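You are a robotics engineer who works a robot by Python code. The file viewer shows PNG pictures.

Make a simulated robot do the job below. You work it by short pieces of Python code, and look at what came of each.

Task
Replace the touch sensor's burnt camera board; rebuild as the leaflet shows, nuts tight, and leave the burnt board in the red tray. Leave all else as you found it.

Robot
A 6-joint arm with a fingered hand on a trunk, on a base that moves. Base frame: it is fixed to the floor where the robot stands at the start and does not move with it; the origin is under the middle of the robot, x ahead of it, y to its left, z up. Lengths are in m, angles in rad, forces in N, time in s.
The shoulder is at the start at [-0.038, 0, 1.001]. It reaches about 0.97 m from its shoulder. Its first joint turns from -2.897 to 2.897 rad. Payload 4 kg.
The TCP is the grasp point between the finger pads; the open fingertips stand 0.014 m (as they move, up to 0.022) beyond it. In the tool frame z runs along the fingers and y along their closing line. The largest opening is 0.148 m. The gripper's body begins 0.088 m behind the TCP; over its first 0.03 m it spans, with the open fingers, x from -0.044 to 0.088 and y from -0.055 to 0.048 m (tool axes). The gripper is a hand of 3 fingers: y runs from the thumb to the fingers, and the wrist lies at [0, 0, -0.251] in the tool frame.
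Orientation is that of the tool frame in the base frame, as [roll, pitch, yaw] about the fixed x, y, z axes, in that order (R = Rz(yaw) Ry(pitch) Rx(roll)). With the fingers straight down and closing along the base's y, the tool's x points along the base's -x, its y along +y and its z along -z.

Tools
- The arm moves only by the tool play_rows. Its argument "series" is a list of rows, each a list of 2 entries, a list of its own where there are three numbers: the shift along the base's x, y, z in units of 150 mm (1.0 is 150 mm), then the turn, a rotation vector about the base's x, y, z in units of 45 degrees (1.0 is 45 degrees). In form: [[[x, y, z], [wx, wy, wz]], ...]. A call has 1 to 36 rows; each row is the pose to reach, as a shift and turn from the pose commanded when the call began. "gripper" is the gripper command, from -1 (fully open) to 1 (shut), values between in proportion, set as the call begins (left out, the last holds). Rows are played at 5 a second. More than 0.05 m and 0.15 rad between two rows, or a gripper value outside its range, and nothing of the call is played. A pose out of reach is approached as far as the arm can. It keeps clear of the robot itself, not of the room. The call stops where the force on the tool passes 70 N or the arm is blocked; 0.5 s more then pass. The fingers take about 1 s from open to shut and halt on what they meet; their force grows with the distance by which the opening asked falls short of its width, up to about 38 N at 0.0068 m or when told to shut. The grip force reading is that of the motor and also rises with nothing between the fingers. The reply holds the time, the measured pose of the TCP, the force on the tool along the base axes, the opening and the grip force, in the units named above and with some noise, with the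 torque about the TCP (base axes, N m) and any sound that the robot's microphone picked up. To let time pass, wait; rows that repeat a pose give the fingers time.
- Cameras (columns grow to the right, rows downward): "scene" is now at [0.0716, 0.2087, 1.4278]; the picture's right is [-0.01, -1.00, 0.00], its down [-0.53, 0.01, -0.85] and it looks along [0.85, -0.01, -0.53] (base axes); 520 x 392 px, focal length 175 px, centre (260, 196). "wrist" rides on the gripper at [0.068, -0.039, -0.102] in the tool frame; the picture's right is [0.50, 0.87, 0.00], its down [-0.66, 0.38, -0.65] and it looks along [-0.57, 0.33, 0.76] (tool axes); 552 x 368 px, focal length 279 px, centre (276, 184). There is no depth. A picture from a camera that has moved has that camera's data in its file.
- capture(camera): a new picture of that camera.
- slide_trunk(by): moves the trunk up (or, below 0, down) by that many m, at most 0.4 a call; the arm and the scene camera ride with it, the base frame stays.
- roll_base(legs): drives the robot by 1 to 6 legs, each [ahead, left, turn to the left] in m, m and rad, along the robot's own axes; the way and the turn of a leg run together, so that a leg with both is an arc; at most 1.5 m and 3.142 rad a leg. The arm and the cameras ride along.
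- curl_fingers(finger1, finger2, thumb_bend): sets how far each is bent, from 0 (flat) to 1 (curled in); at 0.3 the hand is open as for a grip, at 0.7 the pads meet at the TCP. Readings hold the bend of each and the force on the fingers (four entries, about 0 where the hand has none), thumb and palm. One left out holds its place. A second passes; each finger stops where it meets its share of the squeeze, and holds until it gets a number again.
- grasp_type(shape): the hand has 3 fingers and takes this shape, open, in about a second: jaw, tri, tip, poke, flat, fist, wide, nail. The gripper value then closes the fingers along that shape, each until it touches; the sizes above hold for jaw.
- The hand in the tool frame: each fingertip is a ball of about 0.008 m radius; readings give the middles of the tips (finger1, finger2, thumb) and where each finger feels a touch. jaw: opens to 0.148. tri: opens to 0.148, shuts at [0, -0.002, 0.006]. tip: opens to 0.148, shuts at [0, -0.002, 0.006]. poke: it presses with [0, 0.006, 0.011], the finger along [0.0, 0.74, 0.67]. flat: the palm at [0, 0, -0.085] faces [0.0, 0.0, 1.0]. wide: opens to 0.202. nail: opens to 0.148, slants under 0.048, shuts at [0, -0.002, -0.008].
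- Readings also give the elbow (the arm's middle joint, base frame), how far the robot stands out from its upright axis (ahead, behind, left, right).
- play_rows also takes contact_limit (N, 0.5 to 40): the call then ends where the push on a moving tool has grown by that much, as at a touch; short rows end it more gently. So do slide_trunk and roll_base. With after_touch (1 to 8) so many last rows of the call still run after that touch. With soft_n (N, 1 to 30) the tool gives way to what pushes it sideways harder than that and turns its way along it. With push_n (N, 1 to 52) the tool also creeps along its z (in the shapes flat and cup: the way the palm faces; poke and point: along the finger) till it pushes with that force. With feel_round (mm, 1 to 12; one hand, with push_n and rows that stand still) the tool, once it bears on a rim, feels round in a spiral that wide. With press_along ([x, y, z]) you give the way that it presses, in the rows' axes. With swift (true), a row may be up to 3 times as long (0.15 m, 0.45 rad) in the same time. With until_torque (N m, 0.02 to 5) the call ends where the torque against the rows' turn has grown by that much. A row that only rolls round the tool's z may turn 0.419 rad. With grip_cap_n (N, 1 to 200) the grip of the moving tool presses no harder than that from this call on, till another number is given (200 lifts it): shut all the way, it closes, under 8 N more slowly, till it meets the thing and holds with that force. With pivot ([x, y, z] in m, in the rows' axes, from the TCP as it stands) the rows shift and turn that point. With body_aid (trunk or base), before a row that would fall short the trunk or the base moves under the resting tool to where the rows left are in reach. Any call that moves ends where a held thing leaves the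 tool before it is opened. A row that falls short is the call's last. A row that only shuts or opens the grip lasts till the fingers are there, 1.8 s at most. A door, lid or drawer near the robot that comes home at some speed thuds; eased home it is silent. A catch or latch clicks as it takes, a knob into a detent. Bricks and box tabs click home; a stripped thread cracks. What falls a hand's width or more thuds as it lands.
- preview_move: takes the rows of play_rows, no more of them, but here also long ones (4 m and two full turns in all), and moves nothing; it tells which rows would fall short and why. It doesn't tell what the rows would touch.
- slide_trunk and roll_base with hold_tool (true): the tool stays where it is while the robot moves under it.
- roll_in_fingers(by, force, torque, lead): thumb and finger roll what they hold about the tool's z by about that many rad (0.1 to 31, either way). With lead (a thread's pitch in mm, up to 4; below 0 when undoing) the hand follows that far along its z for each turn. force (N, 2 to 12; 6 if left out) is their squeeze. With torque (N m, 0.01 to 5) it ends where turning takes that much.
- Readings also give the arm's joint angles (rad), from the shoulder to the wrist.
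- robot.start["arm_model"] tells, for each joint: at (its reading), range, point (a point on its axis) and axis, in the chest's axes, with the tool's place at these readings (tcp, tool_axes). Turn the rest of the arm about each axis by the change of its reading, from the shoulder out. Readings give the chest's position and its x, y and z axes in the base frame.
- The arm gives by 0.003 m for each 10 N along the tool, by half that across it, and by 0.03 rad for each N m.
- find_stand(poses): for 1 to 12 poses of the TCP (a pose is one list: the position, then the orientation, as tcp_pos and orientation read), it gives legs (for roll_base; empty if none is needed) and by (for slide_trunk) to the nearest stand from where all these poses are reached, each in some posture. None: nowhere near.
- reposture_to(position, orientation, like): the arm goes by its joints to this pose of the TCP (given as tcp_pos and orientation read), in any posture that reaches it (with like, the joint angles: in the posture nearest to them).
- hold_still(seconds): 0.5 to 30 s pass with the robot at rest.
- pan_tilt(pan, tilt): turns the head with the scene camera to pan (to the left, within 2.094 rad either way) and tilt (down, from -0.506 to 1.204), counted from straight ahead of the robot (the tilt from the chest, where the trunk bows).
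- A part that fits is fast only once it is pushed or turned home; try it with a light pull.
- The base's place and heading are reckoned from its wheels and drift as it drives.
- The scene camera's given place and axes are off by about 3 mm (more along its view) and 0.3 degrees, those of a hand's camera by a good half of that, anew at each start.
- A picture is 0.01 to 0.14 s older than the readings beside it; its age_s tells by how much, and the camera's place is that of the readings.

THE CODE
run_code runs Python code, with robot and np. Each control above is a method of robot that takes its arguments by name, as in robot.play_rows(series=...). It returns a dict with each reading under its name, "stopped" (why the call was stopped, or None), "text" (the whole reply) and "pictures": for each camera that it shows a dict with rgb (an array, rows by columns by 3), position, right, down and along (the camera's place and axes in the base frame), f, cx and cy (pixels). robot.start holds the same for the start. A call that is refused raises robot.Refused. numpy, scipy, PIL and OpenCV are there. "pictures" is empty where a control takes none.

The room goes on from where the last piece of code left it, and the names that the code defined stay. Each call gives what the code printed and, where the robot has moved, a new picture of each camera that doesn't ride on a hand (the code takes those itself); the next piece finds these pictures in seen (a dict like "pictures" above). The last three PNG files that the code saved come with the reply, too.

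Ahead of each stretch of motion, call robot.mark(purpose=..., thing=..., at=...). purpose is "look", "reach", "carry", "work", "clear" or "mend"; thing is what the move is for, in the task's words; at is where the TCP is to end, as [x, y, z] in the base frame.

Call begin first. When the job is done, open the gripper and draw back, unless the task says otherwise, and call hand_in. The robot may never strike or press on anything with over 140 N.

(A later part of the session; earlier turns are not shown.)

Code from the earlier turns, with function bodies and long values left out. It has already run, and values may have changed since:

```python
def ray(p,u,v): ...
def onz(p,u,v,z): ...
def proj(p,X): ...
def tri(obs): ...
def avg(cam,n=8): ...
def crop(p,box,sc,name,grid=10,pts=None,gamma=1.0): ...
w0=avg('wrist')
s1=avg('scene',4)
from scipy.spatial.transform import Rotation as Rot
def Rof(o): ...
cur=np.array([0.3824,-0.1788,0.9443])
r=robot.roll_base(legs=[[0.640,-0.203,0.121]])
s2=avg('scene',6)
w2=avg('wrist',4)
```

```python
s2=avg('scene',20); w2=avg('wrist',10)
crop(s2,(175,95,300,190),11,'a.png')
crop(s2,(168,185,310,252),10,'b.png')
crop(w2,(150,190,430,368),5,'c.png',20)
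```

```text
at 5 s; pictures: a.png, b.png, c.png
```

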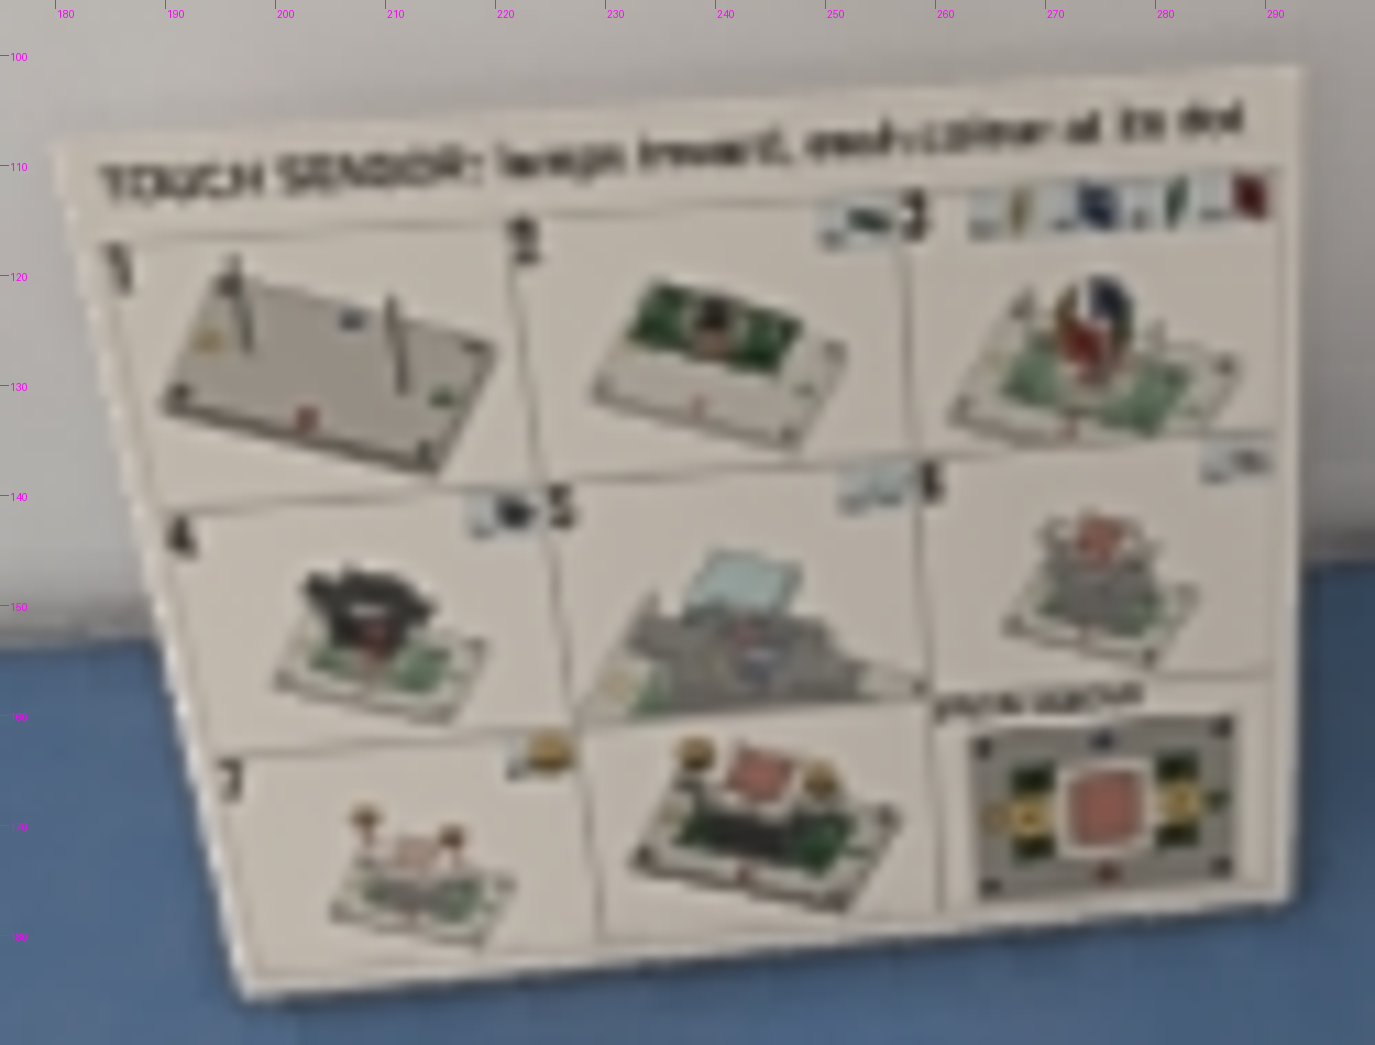

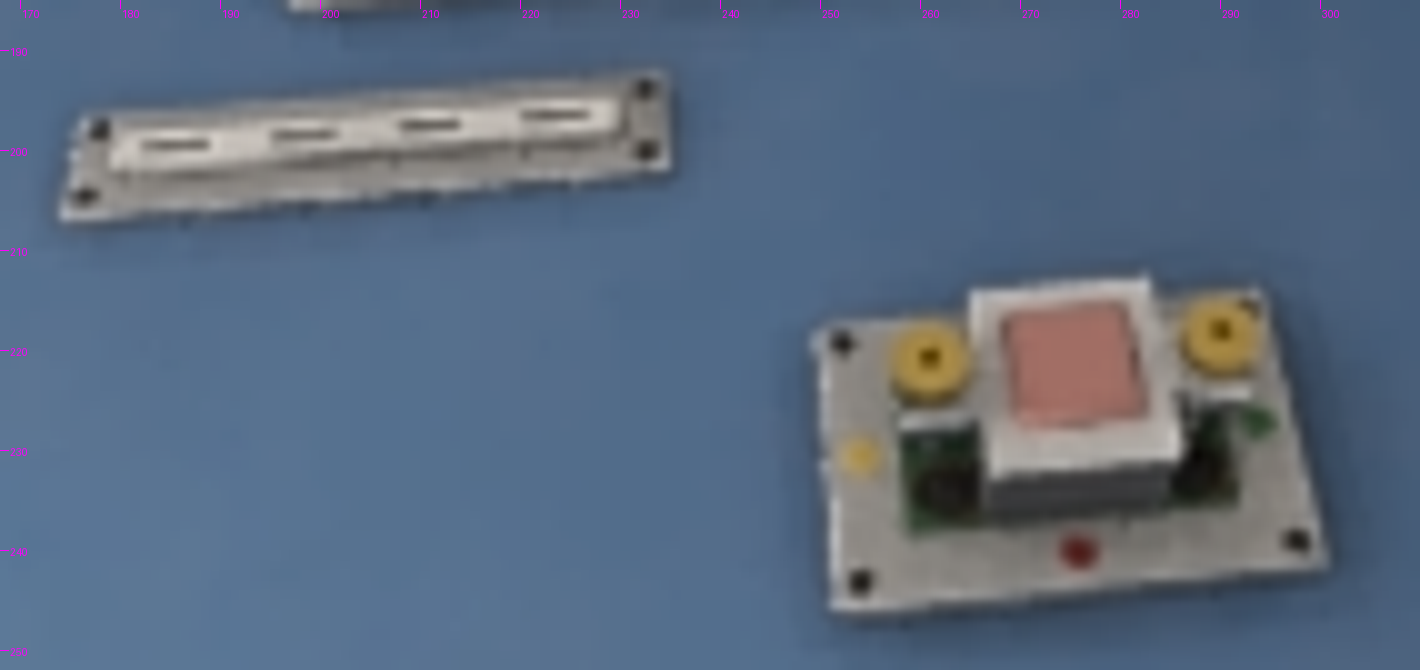

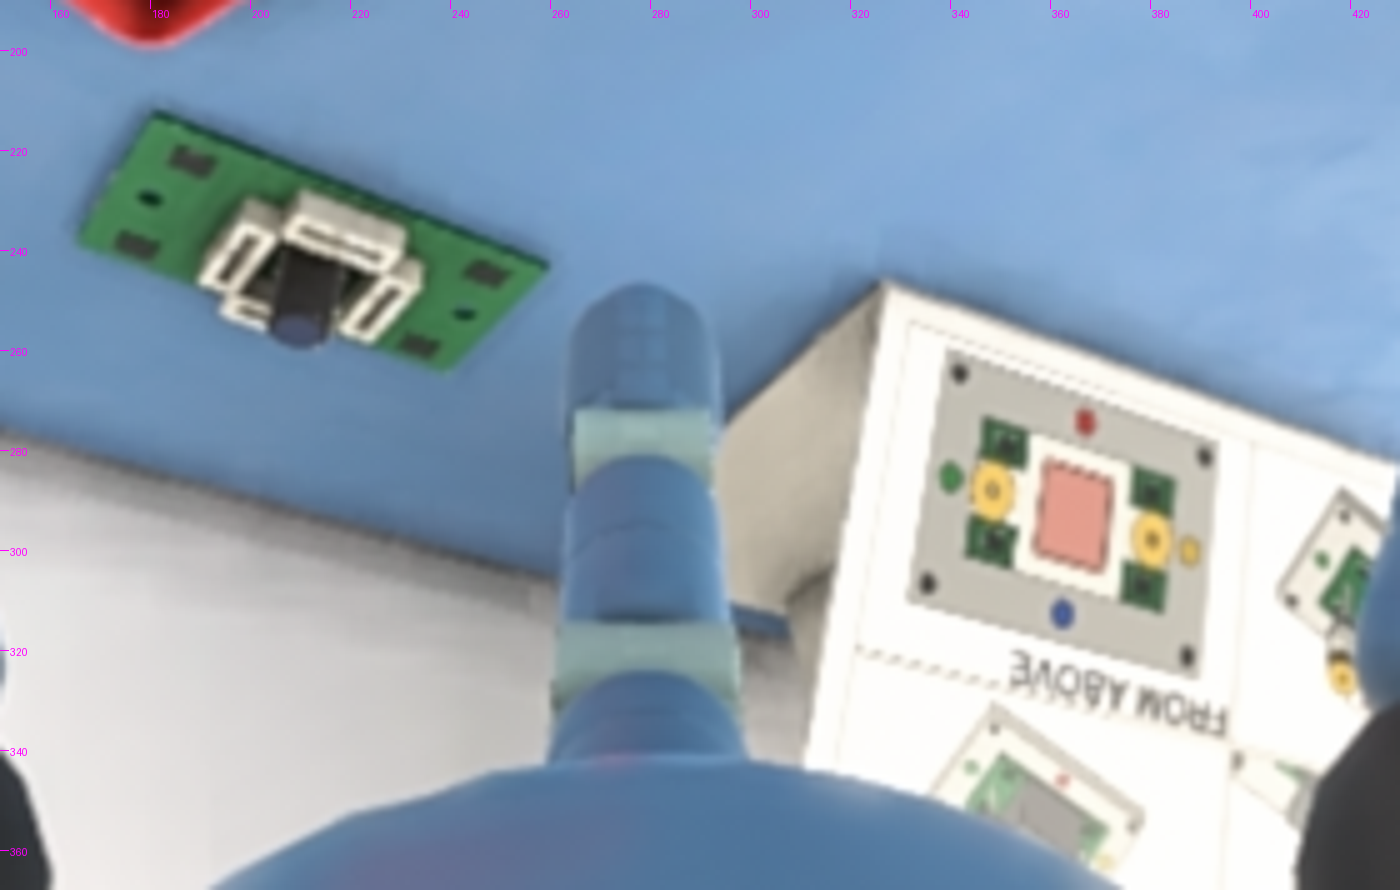

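```python
sc=lambda x,y:(168+x/10,185+y/10)
wc=lambda x,y:(150+x/5,190+y/5)
print('leaf corner',tri([(s2,292.5,177),(w2,*wc(885,282))]))
crop(s2,(298,148,390,210),14,'a.png',5)
for z in (0.805,0.812):
  print(z)
  for n,uv in dict(bl=(842,343),br=(1250,306),fl=(861,582),fr=(1297,540),red=(1079,552),yel=(861,456),grn=(1258,421)).items(): print(n,onz(s2,*sc(*uv),z))
for n,uv in dict(s1=(176,146),s2=(304,135),s3=(430,125),s4=(556,115)).items(): print(n,onz(s2,*sc(*uv),0.82))
for n,uv in dict(nl=(930,358),nr=(1221,331),c1=(970,291),c2=(1148,275),c3=(988,462),c4=(1182,443)).items(): print(n,[onz(s2,*sc(*uv),z) for z in(0.87,0.88,0.89)])
for n,uv in dict(h1=(150,199),h2=(464,314),c1=(155,115),c2=(548,267),c3=(447,374),c4=(78,240)).items(): print(n,onz(w2,*wc(*uv),0.807))
print('edge',onz(s2,109,303,0.805),onz(s2,430,269,0.805))
```

```text
leaf corner (array([ 1.2111, -0.0925,  0.8072]), [0.0011, 0.0011])
0.805
bl [0.9981 0.0783 0.805 ]
br [ 1.0169 -0.0774  0.805 ]
fl [0.9051 0.0676 0.805 ]
fr [ 0.9232 -0.0854  0.805 ]
red [ 0.9173 -0.0085  0.805 ]
yel [0.9522 0.0694 0.805 ]
grn [ 0.9687 -0.076   0.805 ]
0.812
bl [0.9944 0.0779 0.812 ]
br [ 1.0129 -0.076   0.812 ]
fl [0.9025 0.0673 0.812 ]
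fr [ 0.9203 -0.0839  0.812 ]
red [ 0.9146 -0.0079  0.812 ]
yel [0.949  0.0691 0.812 ]
grn [ 0.9654 -0.0746  0.812 ]
s1 [1.0732 0.3462 0.82  ]
s2 [1.0794 0.2964 0.82  ]
s3 [1.0852 0.247  0.82  ]
s4 [1.091  0.1971 0.82  ]
nl [array([0.9585, 0.0447, 0.87  ]), array([0.9533, 0.0447, 0.88  ]), array([0.948 , 0.0447, 0.89  ])]
nr [array([ 0.9705, -0.0535,  0.87  ]), array([ 0.965 , -0.0516,  0.88  ]), array([ 0.9596, -0.0498,  0.89  ])]
c1 [array([0.9844, 0.0314, 0.87  ]), array([0.9787, 0.0316, 0.88  ]), array([0.973 , 0.0318, 0.89  ])]
c2 [array([ 0.9919, -0.0301,  0.87  ]), array([ 0.986 , -0.0287,  0.88  ]), array([ 0.9802, -0.0273,  0.89  ])]
c3 [array([0.9214, 0.0255, 0.87  ]), array([0.9169, 0.0258, 0.88  ]), array([0.9124, 0.0261, 0.89  ])]
c4 [array([ 0.9292, -0.0375,  0.87  ]), array([ 0.9245, -0.0359,  0.88  ]), array([ 0.9199, -0.0344,  0.89  ])]
h1 [ 1.2999 -0.2745  0.807 ]
h2 [ 1.2937 -0.1802  0.807 ]
c1 [ 1.2688 -0.287   0.807 ]
c2 [ 1.261  -0.1733  0.807 ]
c3 [ 1.3228 -0.1679  0.807 ]
c4 [ 1.3279 -0.2831  0.807 ]
edge [0.7198 0.4789 0.805 ] [ 0.8306 -0.4968  0.805 ]
at 5 s; pictures: a.png
```

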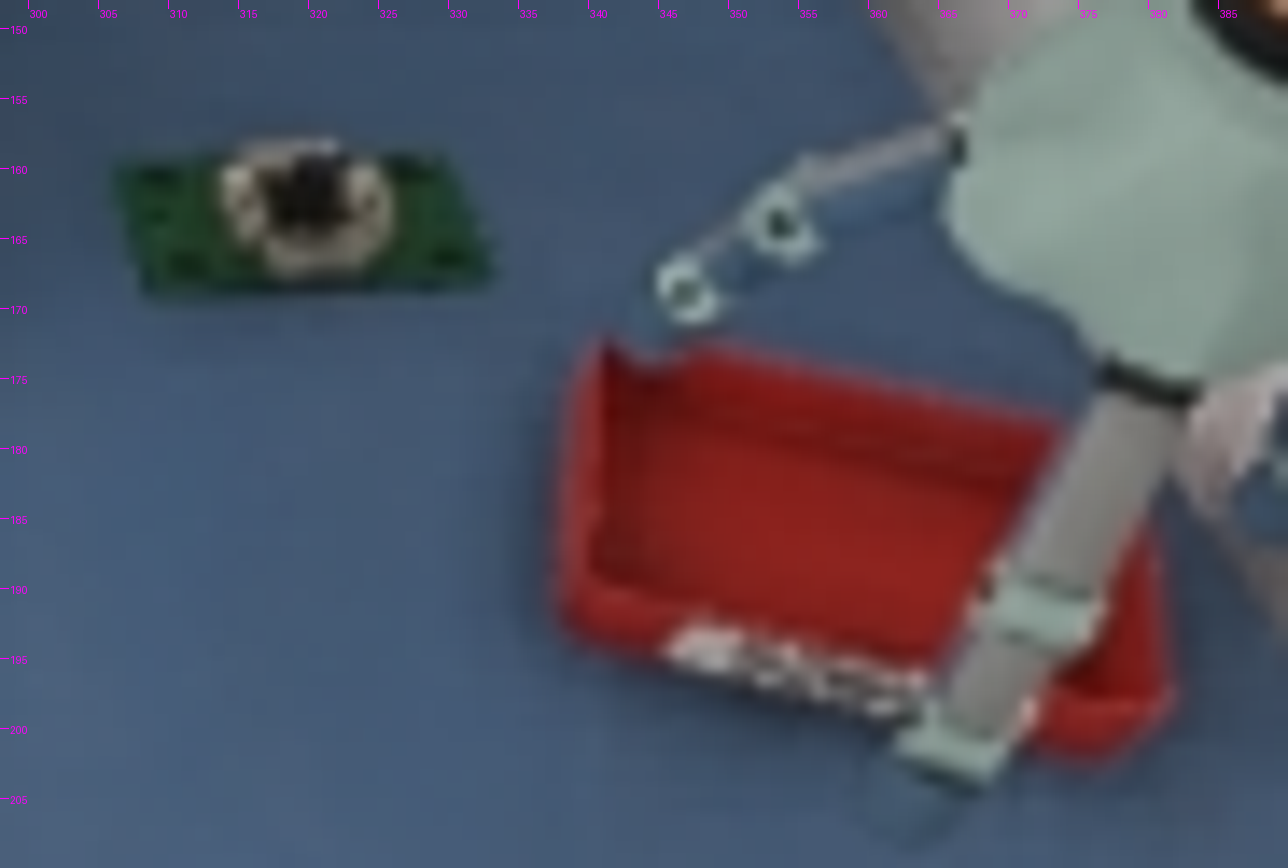

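```python
TH=0.116
def Rdown(yaw): return Rot.from_euler('xyz',[np.pi,0,np.pi+yaw])   # yaw 0: tool y along base y
last={}
def upd(r):
    global last
    last=r; return r
def show(r,keys=('t','tcp_pos','orientation','contact_force','moment','gripper_width','gripper_force','bend','finger forces','fingertips','stopped')):
    print(' | '.join(f"{k}: {r.get(k)}" for k in keys))
upd(r)
CMD=[np.array(r['tcp_pos']),Rof(r['orientation'])]
def sync():
    CMD[0]=np.array(last['tcp_pos']); CMD[1]=Rof(last['orientation'])
from scipy.spatial.transform import Slerp
def path_rows(wps,v=0.035,w=0.12,blend=0.03,minrows=2):
    # wps: list of (pos,R); smooth rows from the commanded pose
    P=[CMD[0]]+[np.array(a,float) for a,b in wps]; Rs=[CMD[1]]
    for a,b in wps: Rs.append(b if b is not None else Rs[-1])
    rv=[np.zeros(3)]
    for i in range(1,len(Rs)): rv.append((Rs[i]*Rs[0].inv()).as_rotvec())
    Q=np.hstack([np.array(P)-P[0],np.array(rv)*v/w])
    L=np.r_[0,np.cumsum([max(np.linalg.norm(d[:3]),np.linalg.norm(d[3:]),1e-9) for d in np.diff(Q,axis=0)])]
    ds=0.0005; s=np.linspace(0,L[-1],max(int(L[-1]/ds),2)+1)
    D=np.stack([np.interp(s,L,Q[:,k]) for k in range(6)],1)
    k=min(int(blend/ds/2),len(s)//2-1)
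    if len(wps)>1 and k>0:
        E=np.vstack([2*D[0]-D[k:0:-1],D,2*D[-1]-D[-2:-k-2:-1]])
        D=np.stack([np.convolve(E[:,j],np.ones(2*k+1)/(2*k+1),'valid') for j in range(6)],1)
    n=max(int(np.ceil(L[-1]/v))+1,minrows)
    if n>=4:
        wt=np.ones(n); wt[0]=wt[-1]=0.5
    else: wt=np.ones(n)
    u=np.cumsum(wt)/wt.sum()
    D=np.stack([np.interp(u*L[-1],s,D[:,j]) for j in range(6)],1)
    rows=[[list(map(float,d[:3]/0.15)),list(map(float,d[3:]*w/v/(np.pi/4)))] for d in D]
    return rows,P[-1],Rs[-1]
def go(wps,v=0.035,w=0.12,blend=0.03,hold=0,minrows=2,quiet=False,**kw):
    rows,P,R=path_rows(wps,v,w,blend,minrows)
    rows=rows+[rows[-1]]*hold
    assert len(rows)<=36,len(rows)
    r=upd(robot.play_rows(series=rows,**kw))
    if r['stopped'] or 'push_n' in kw: sync()
    else: CMD[0]=P; CMD[1]=R
    if not quiet: show(r)
    return r
def prev(wps,**kw):
    rows,P,R=path_rows(wps,**kw); print(len(rows),robot.preview_move(series=rows)['text'])
W={}
def snap(name,n=6):
    p=avg('wrist',n); p['tcp']=np.array(last['tcp_pos']); p['R']=Rof(last['orientation']); p['tips']=np.array(last['fingertips']); W[name]=p; return p
w2['tcp']=np.array(last['tcp_pos']); w2['R']=Rof(last['orientation']); w2['tips']=np.array(last['fingertips']); W['w2']=w2
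robot.mark(purpose='reach',thing='right nut',at=[0.963,-0.051,0.95])
r=go([([0.99,-0.14,0.95],Rdown(TH))])
print(r['text'])
p=snap('a1'); crop(p,(0,0,552,368),2.5,'a.png',20)
```

```text
t: 6.6 | tcp_pos: [0.9924, -0.1398, 0.9502] | orientation: [-3.139, 0.002, -3.022] | contact_force: [0.6, 0.0, -0.1] | moment: [-0.01, 0.01, -0.02] | gripper_width: 0.1478 | gripper_force: 0.0 | bend: [0.3, 0.3, 0.3] | finger forces: [0.0, 0.1, 0.0, 0.0, 0.1, 0.0] | fingertips: [[0.0709, 0.0415, 0.0056], [-0.0711, 0.0404, 0.0062], [-0.0004, -0.0817, 0.0055]] | stopped: None
t: 6.6
tcp_pos: [0.9924, -0.1398, 0.9502]
orientation: [-3.139, 0.002, -3.022]
contact_force: [0.6, 0.0, -0.1]
moment: [-0.01, 0.01, -0.02]
gripper_width: 0.1478
gripper_force: 0.0
shape: jaw
bend: [0.3, 0.3, 0.3]
finger forces: [0.0, 0.1, 0.0, 0.0, 0.1, 0.0]
fingertips: [[0.0709, 0.0415, 0.0056], [-0.0711, 0.0404, 0.0062], [-0.0004, -0.0817, 0.0055]]
joint angles: [0.045, -0.112, 0.0, 2.103, 0.007, 0.953, -1.618]
elbow: [0.6901, -0.1611, 1.3713]
joints allow a turn about the tool's z of: [4.538, -1.396]
trunk travel left (down, up): [-0.15, 0.167]
robot x, y, heading: [0.655, -0.1669, 0.121]
stands out: [0.419, 0.316, 0.341, 0.26]
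chest position: [0.5898, -0.173, 1.0061]
chest axes: [[0.9737, 0.1161, -0.196], [-0.1184, 0.993, -0.0001], [0.1946, 0.0233, 0.9806]]
head pan, tilt: [-0.101, 0.951]
at 7 s; pictures: scene, a.png
```

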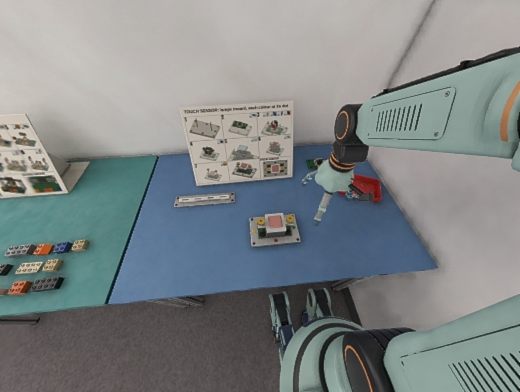

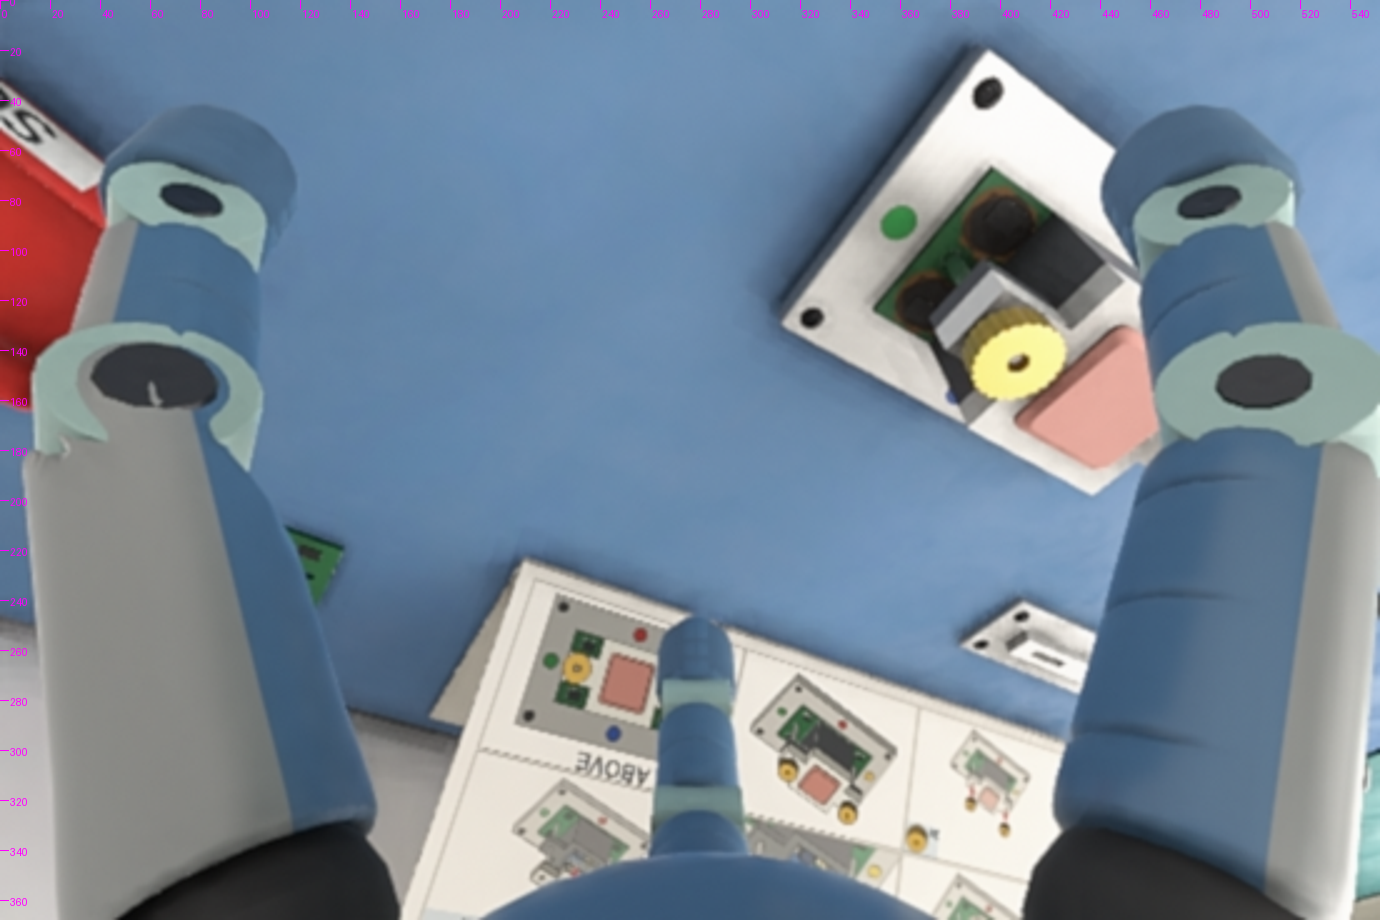

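```python
crop(W['a1'],(300,10,470,205),6,'b.png',10)
print(tri([(s2,*sc(1221,331)),(W['a1'],407.3,144.5)]))
r=go([([0.96,-0.051,0.94],Rdown(TH))])
p=snap('a2'); crop(p,(0,0,552,368),2.5,'a.png',20)
```

```text
(array([ 0.959 , -0.0502,  0.889 ]), [0.001, 0.001])
t: 7.9 | tcp_pos: [0.961, -0.0525, 0.9411] | orientation: [-3.139, 0.001, -3.022] | contact_force: [0.2, 0.0, -0.1] | moment: [0.0, 0.03, 0.02] | gripper_width: 0.1478 | gripper_force: 0.1 | bend: [0.3, 0.3, 0.3] | finger forces: [0.0, 0.0, 0.0, 0.1, 0.0, 0.0] | fingertips: [[0.0709, 0.0415, 0.0056], [-0.0711, 0.0404, 0.0062], [-0.0004, -0.0817, 0.0055]] | stopped: None
at 8 s; pictures: scene, b.png, a.png
```

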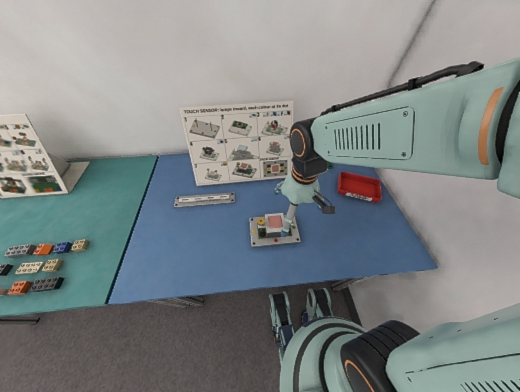

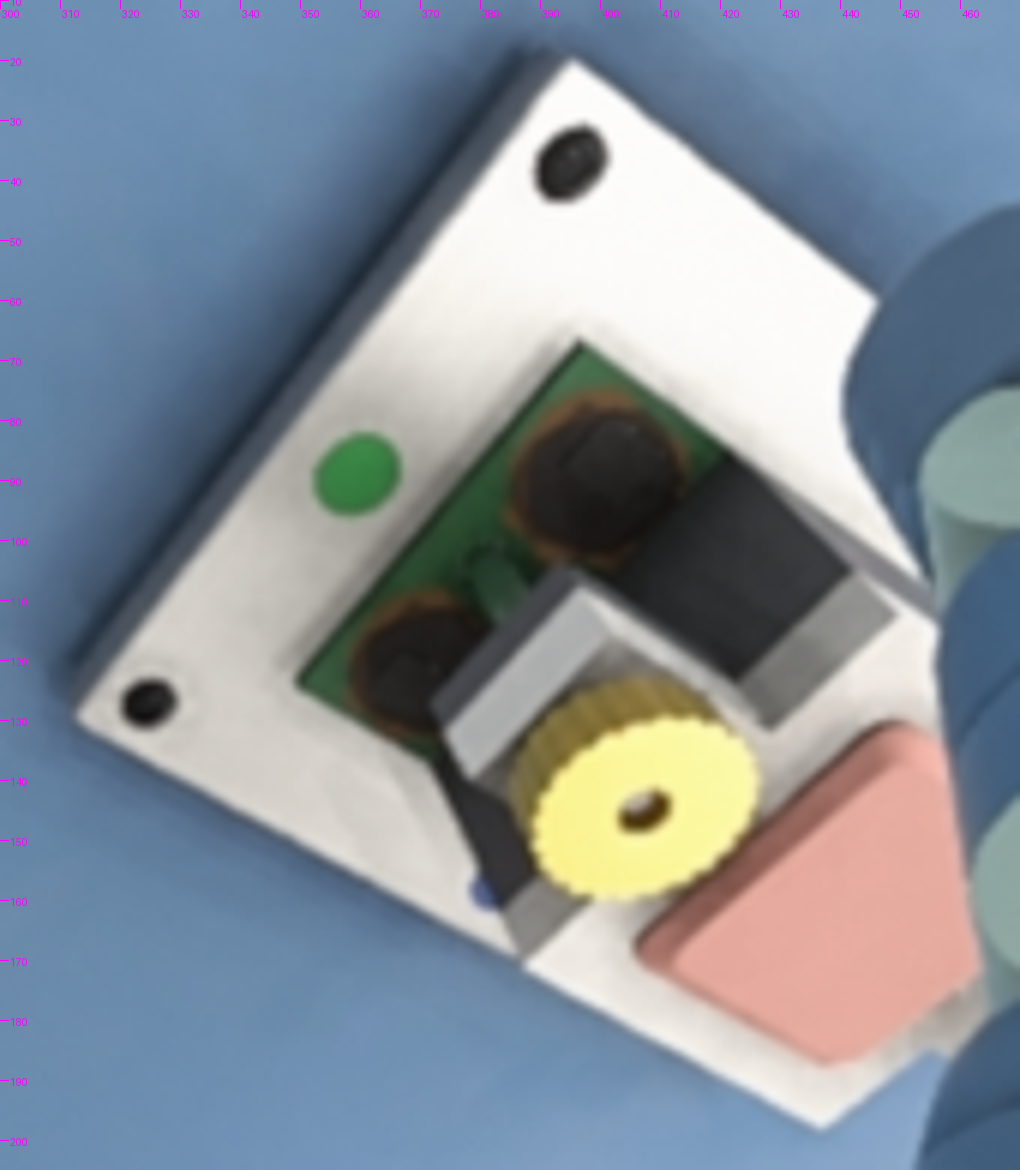

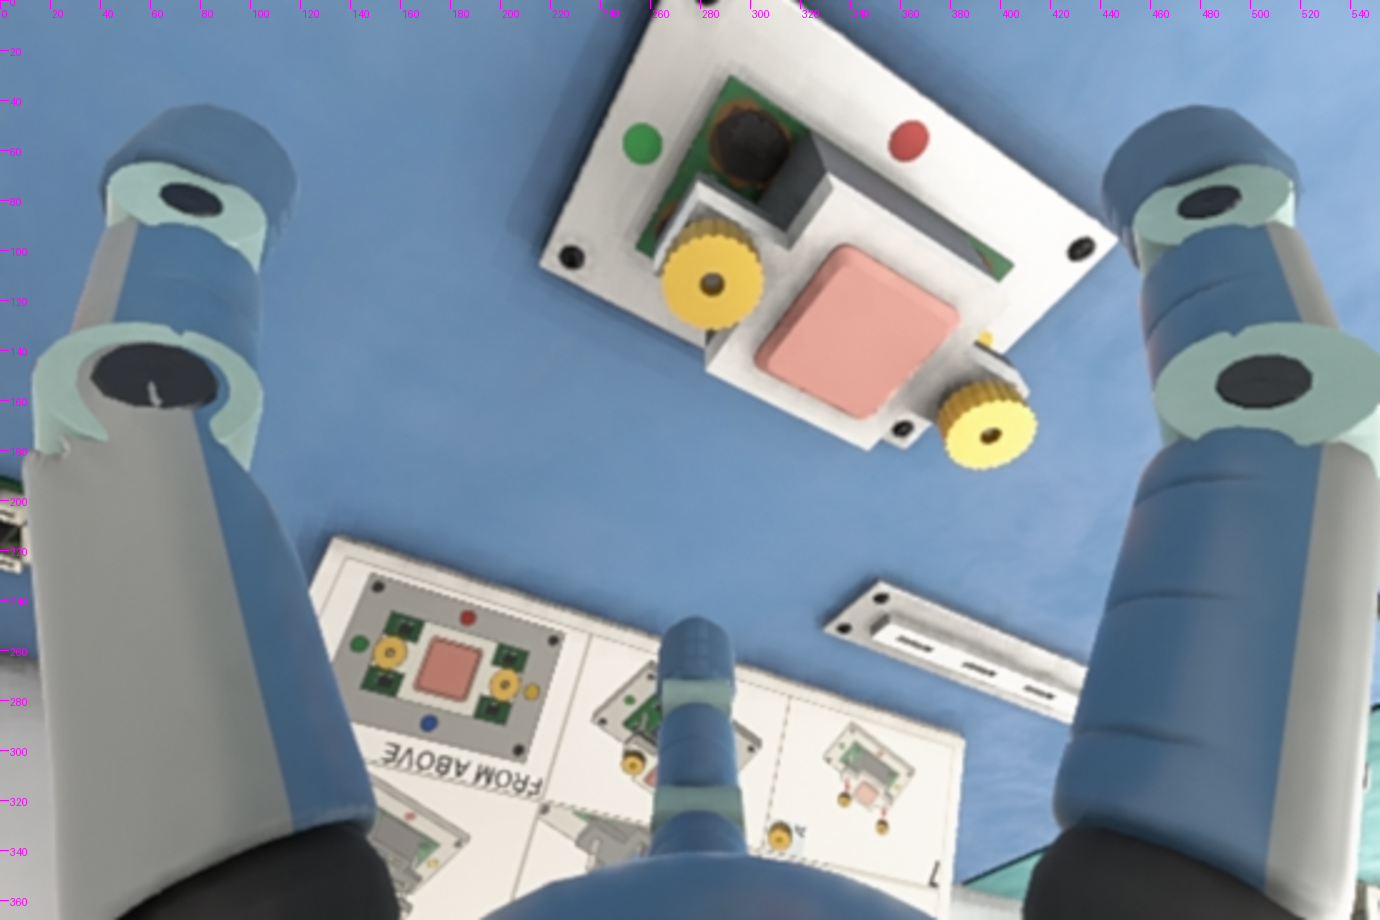

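```python
crop(W['a2'],(210,15,340,160),8,'a.png',10)
crop(W['a2'],(320,45,455,195),8,'b.png',10)
crop(W['a2'],(320,225,440,295),10,'c.png',10)
```

```text
at 8 s; pictures: a.png, b.png, c.png
```

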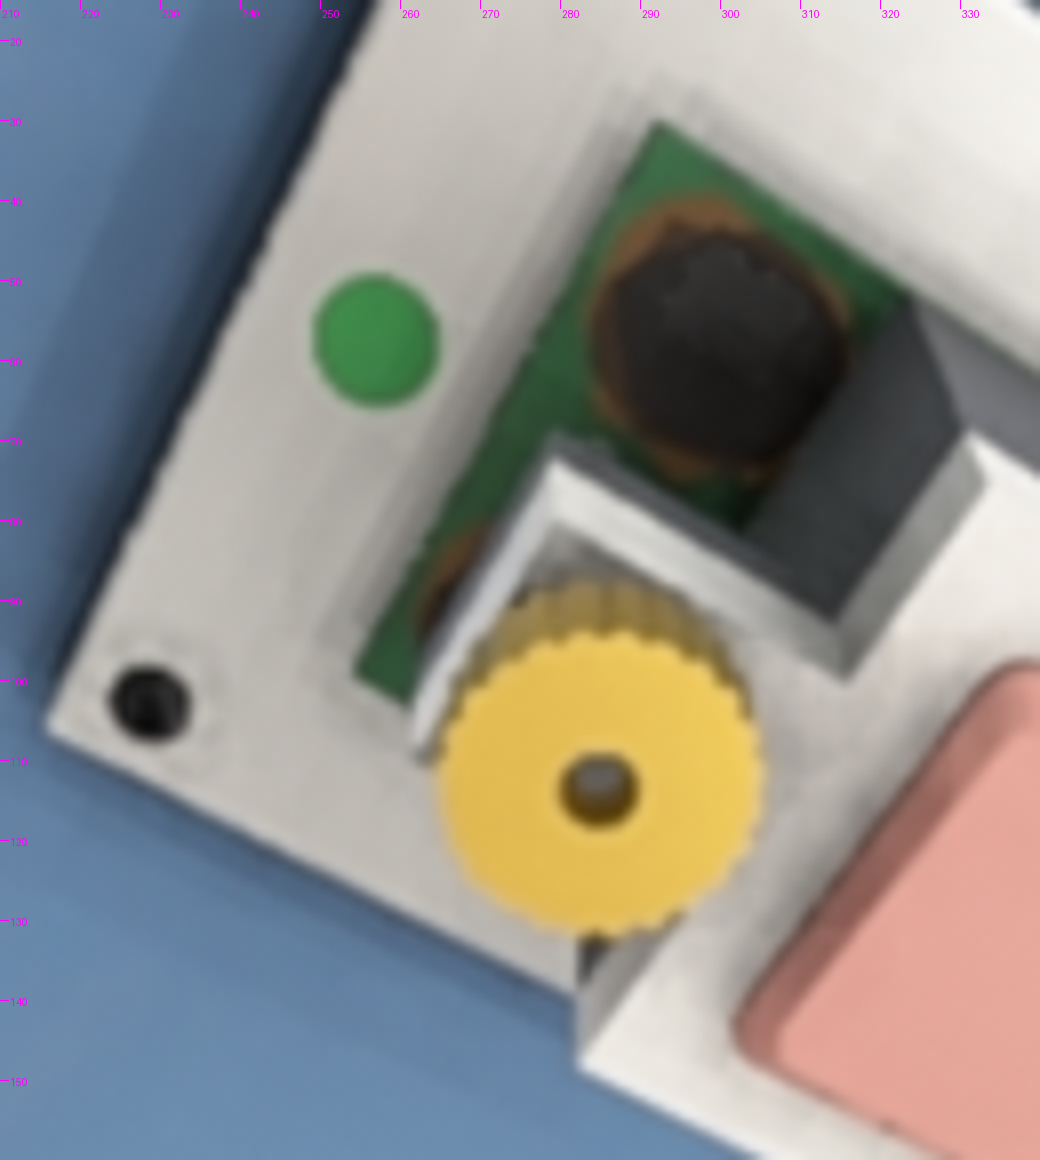

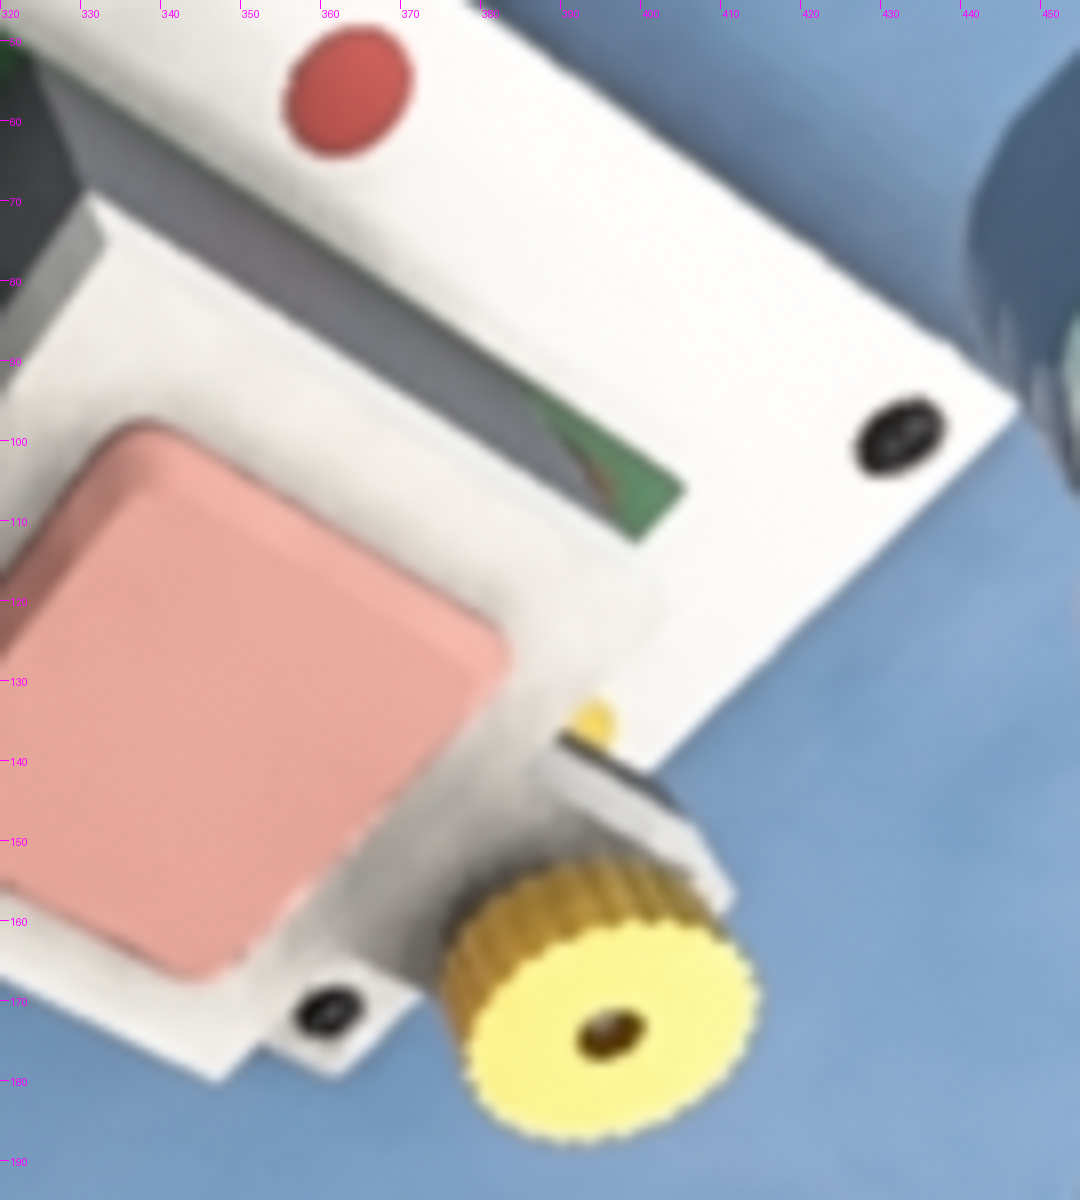

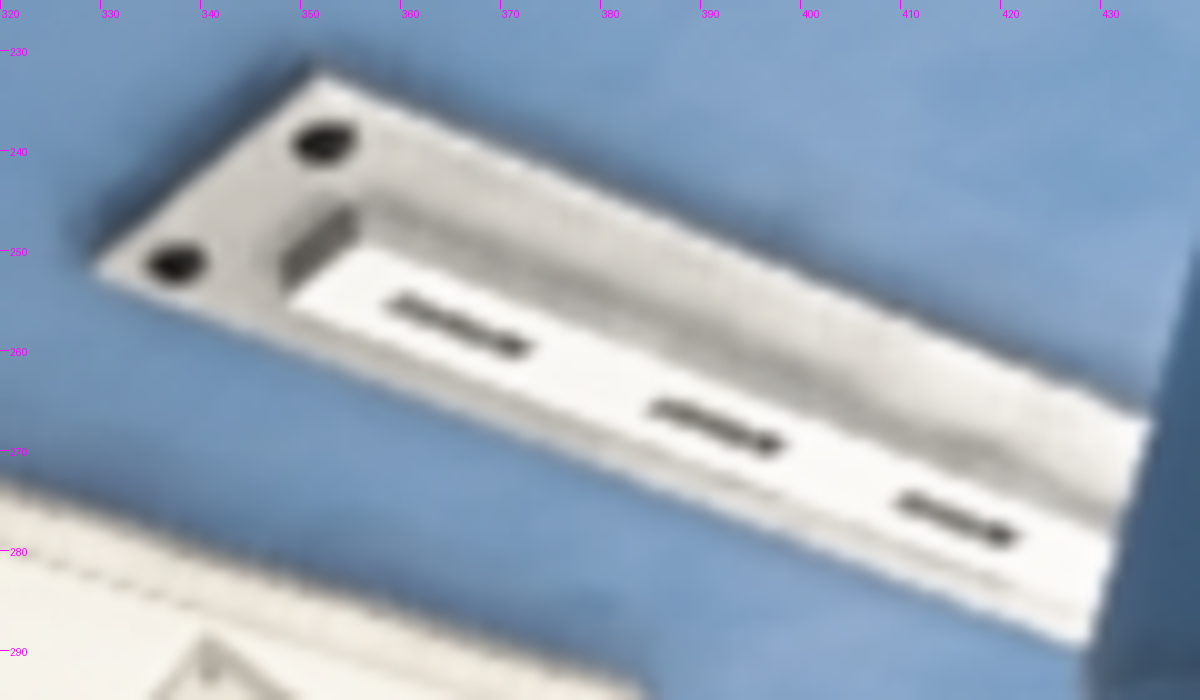

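```python
f1=lambda x,y:(300+x/6,10+y/6)
f2=lambda x,y:(210+x/8,15+y/8)
f3=lambda x,y:(320+x/8,45+y/8)
a1,a2=W['a1'],W['a2']
pairs=dict(green=(f1(357,474),f2(377,340)),screwBR=(f1(149,703),f2(150,704)),plateBR=(f1(75,716),f2(46,727)),
 boardFR=(f1(581,343),f2(658,121)),boardBR=(f1(296,684),f2(353,677)),housFRbot=(f1(733,456),f2(915,298)),
 capFRbot=(f1(853,570),f2(966,430)),capFRtop=(f1(896,614),f2(986,484)),capinbot=(f1(735,686),f2(834,622)),capintop=(f1(771,732),f2(847,683)),
 earFbot=(f1(581,584),f2(553,460)),earFtop=(f1(611,637),f2(555,518)),hearFbot=(f1(568,565),f2(556,432)),
 capBRtop=(f1(523,964),f2(577,1066)),capBLtop=(f1(822,1131),f3(217,1083)),nutR=(f1(644,810),f2(599,790)),gelBL=(f1(835,1066),f3(195,980)))
C0=np.array([0.9575,-0.004,0]); RT=Rot.from_euler('z',TH)
def toS(X): return RT.inv().apply(np.array(X)-C0)
def frS(X): return RT.apply(np.array(X,float))+C0
PT={}
for n,(u,v) in pairs.items():
    X,e=tri([(a1,*u),(a2,*v)]); PT[n]=X; print(n,X,toS(X),e)
zn=PT['nutR'][2]
print('nutL',onz(a2,*f3(611,1035),zn),toS(onz(a2,*f3(611,1035),zn)))
print('nut dia',np.linalg.norm(onz(a2,*f2(437,785),zn)-onz(a2,*f2(766,785),zn)),'hole',np.linalg.norm(onz(a2,*f2(559,790),zn)-onz(a2,*f2(640,790),zn)))
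zp=PT['green'][2]
for n,uv in dict(red=f3(347,92),sFL=f3(900,437),sBL=f3(330,1012),pFL=f3(1020,405),pBL=f3(336,1079)).items(): print(n,toS(onz(a2,*uv,zp)))
print('sFR',toS(onz(a1,*f1(571,163),zp)),'pFR',toS(onz(a1,*f1(571,57),zp)))
print('boardFL',toS(onz(a2,*f3(687,488),PT['boardFR'][2])))
```

```text
green [ 0.9619 -0.07    0.8128] [-0.0033 -0.0661  0.8128] [0.0001, 0.0001]
screwBR [ 1.0075 -0.0688  0.8139] [ 0.0422 -0.0702  0.8139] [0.0002, 0.0002]
plateBR [ 1.0166 -0.0767  0.8138] [ 0.0503 -0.079   0.8138] [0.0004, 0.0004]
boardFR [ 0.9303 -0.0602  0.8146] [-0.0336 -0.0527  0.8146] [0.0001, 0.0001]
boardBR [ 0.9908 -0.0532  0.8155] [ 0.0274 -0.0527  0.8155] [0.0005, 0.0005]
housFRbot [ 0.927  -0.0315  0.8175] [-0.0335 -0.0238  0.8175] [0.0002, 0.0002]
capFRbot [ 0.9269 -0.0328  0.8568] [-0.0337 -0.0251  0.8568] [0.0, 0.0]
capFRtop [ 0.9271 -0.0328  0.8685] [-0.0335 -0.0251  0.8685] [0.0, 0.0]
capinbot [ 0.9453 -0.0308  0.8572] [-0.0152 -0.0252  0.8572] [0.0, 0.0]
capintop [ 0.9455 -0.0307  0.8688] [-0.015  -0.0251  0.8688] [0.0002, 0.0002]
earFbot [ 0.9486 -0.0587  0.8576] [-0.0152 -0.0533  0.8576] [0.0003, 0.0003]
earFtop [ 0.9491 -0.0583  0.8697] [-0.0146 -0.0529  0.8697] [0.0001, 0.0001]
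hearFbot [ 0.9483 -0.0586  0.852 ] [-0.0155 -0.0532  0.852 ] [0.0, 0.0]
capBRtop [ 0.988  -0.026   0.8694] [ 0.0277 -0.0254  0.8694] [0.0005, 0.0005]
capBLtop [0.9811 0.0356 0.8696] [0.028  0.0366 0.8696] [0.0001, 0.0001]
nutR [ 0.9594 -0.0462  0.884 ] [-0.003  -0.0421  0.884 ] [0.0002, 0.0002]
gelBL [0.9718 0.0222 0.8724] [0.0172 0.0243 0.8724] [0.0003, 0.0003]
nutL [0.9486 0.0495 0.884 ] [-0.0026  0.0541  0.884 ]
nut dia 0.02561108925042596 hole 0.006315504626757345
red [-0.0457  0.0058  0.8128]
sFL [-0.0488  0.0817  0.8128]
sBL [0.0429 0.0818 0.8128]
pFL [-0.0577  0.0899  0.8128]
pBL [0.0513 0.0902 0.8128]
sFR [-0.0491 -0.0698  0.8128] pFR [-0.0579 -0.0788  0.8128]
boardFL [-0.0333  0.065   0.8146]
at 8 s; pictures: none, as the robot has not moved
```

```python
def gv(wd): return float(np.clip(1-wd/0.074,-1,1))
robot.mark(purpose='reach',thing='right nut',at=[0.9594,-0.0462,0.887])
r=upd(robot.grasp_type(shape='tip')); show(r)
off=np.array(last['tcp_pos'])-CMD[0]; print(off)
r=go([(np.array([0.9594,-0.0462,0.905])-off,None)],v=0.012,gripper=gv(0.038),hold=1)
print(r['text'])
p=snap('a3'); crop(p,(0,0,552,368),2.5,'a.png',20,pts=[p['tcp']+p['R'].apply(t) for t in p['tips']]+[PT['nutR']])
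```

```text
t: 8.8 | tcp_pos: [0.9611, -0.0527, 0.941] | orientation: [3.141, 0.001, -3.022] | contact_force: [0.7, 0.3, 0.2] | moment: [-0.02, 0.0, -0.01] | gripper_width: 0.1478 | gripper_force: 0.1 | bend: [0.3, 0.3, 0.3] | finger forces: [0.1, 0.1, 0.0, 0.1, 0.0, 0.0] | fingertips: [[0.0709, 0.0415, 0.0056], [-0.0711, 0.0404, 0.0062], [-0.0004, -0.0817, 0.0055]] | stopped: None
[ 0.0011 -0.0017  0.001 ]
t: 10.4 | tcp_pos: [0.9611, -0.0455, 0.9039] | orientation: [3.141, 0.001, -3.022] | contact_force: [1.4, 0.1, 0.5] | moment: [-0.01, 0.01, -0.03] | gripper_width: 0.0549 | gripper_force: 0.0 | bend: [0.58, 0.58, 0.52] | finger forces: [0.0, 0.0, 0.1, 0.1, 0.0, 0.0] | fingertips: [[0.0276, 0.0155, 0.0068], [-0.0272, 0.0143, 0.006], [-0.0002, -0.0416, 0.0059]] | stopped: None
t: 10.4
tcp_pos: [0.9611, -0.0455, 0.9039]
orientation: [3.141, 0.001, -3.022]
contact_force: [1.4, 0.1, 0.5]
moment: [-0.01, 0.01, -0.03]
gripper_width: 0.0549
gripper_force: 0.0
shape: tip
bend: [0.58, 0.58, 0.52]
finger forces: [0.0, 0.0, 0.1, 0.1, 0.0, 0.0]
fingertips: [[0.0276, 0.0155, 0.0068], [-0.0272, 0.0143, 0.006], [-0.0002, -0.0416, 0.0059]]
joint angles: [-0.255, -0.058, 0.0, 2.203, -0.068, 0.808, -1.272]
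elbow: [0.7099, -0.1551, 1.3678]
joints allow a turn about the tool's z of: [4.189, -1.745]
trunk travel left (down, up): [-0.15, 0.167]
robot x, y, heading: [0.655, -0.1669, 0.121]
stands out: [0.38, 0.316, 0.341, 0.26]
chest position: [0.5899, -0.173, 1.0061]
chest axes: [[0.9737, 0.1162, -0.196], [-0.1185, 0.993, 0.0], [0.1947, 0.0232, 0.9806]]
head pan, tilt: [-0.101, 0.951]
at 11 s; pictures: scene, a.png
```

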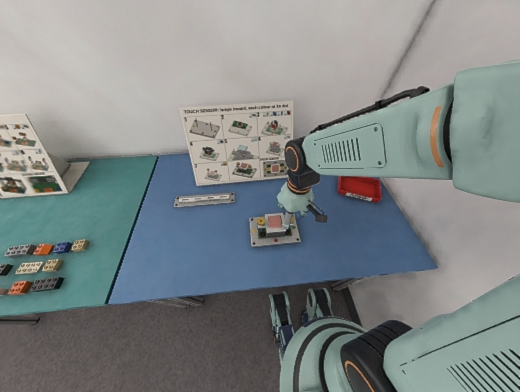

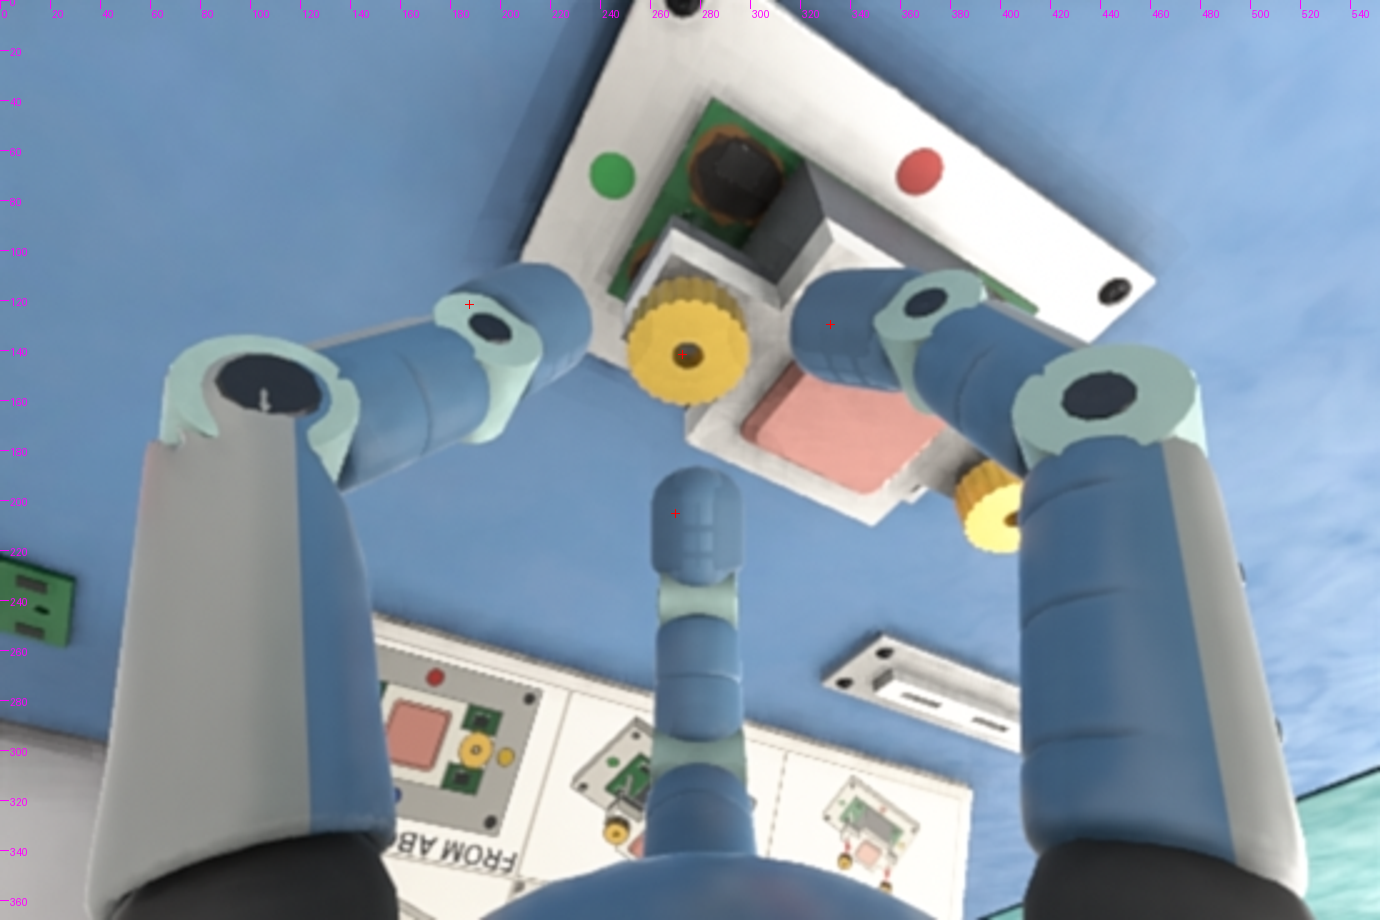

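```python
c=robot.capture(camera='wrist'); print(c.keys())
r=upd(robot.hold_still(seconds=0.5)); show(r)
def camR(p): return np.stack([p['right'],p['down'],p['along']],1)
p=snap('a3')
w0['tcp']=np.array(robot.start['tcp_pos']); w0['R']=Rof(robot.start['orientation']); W['w0']=w0
for n,q in W.items():
    print(n,q['R'].inv().apply(q['position']-q['tcp']),(q['R'].inv().as_matrix()@camR(q)).T.ravel())
crop(p,(170,90,400,250),6,'a.png',10,pts=[p['tcp']+p['R'].apply(t) for t in p['tips']]+[PT['nutR'],PT['capFRtop'],PT['capBRtop'],PT['capBLtop']])
```

```text
dict_keys(['stopped', 'text', 'taken', 'pictures'])
t: 11.2 | tcp_pos: [0.9611, -0.0455, 0.904] | orientation: [3.141, 0.001, -3.022] | contact_force: [-0.9, -0.1, 1.2] | moment: [-0.01, 0.02, 0.0] | gripper_width: 0.0376 | gripper_force: 0.0 | bend: [0.61, 0.61, 0.6] | finger forces: [0.0, 0.0, 0.0, 0.0, 0.1, 0.0] | fingertips: [[0.0227, 0.0127, 0.0056], [-0.022, 0.0133, 0.0045], [-0.0001, -0.0272, 0.0059]] | stopped: None
w2 [ 0.0681 -0.0401 -0.1027] [ 0.4979  0.8673  0.0012 -0.6542  0.3765 -0.656  -0.5693  0.3259  0.7548]
a1 [ 0.0692 -0.0388 -0.1031] [ 0.4995  0.8663 -0.0007 -0.657   0.3783 -0.6521 -0.5646  0.3262  0.7582]
a2 [ 0.0675 -0.0382 -0.1032] [ 0.4985  0.8669 -0.0002 -0.6565  0.3774 -0.6531 -0.5661  0.3257  0.7573]
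a3 [ 0.0696 -0.0373 -0.1031] [ 0.4984  0.8669  0.0024 -0.6562  0.3792 -0.6522 -0.5664  0.3236  0.758 ]
w0 [ 0.0684 -0.0389 -0.1023] [ 0.4977  0.8674  0.0012 -0.6563  0.3774 -0.6533 -0.5671  0.3244  0.757 ]
at 11 s; pictures: scene, a.png
```

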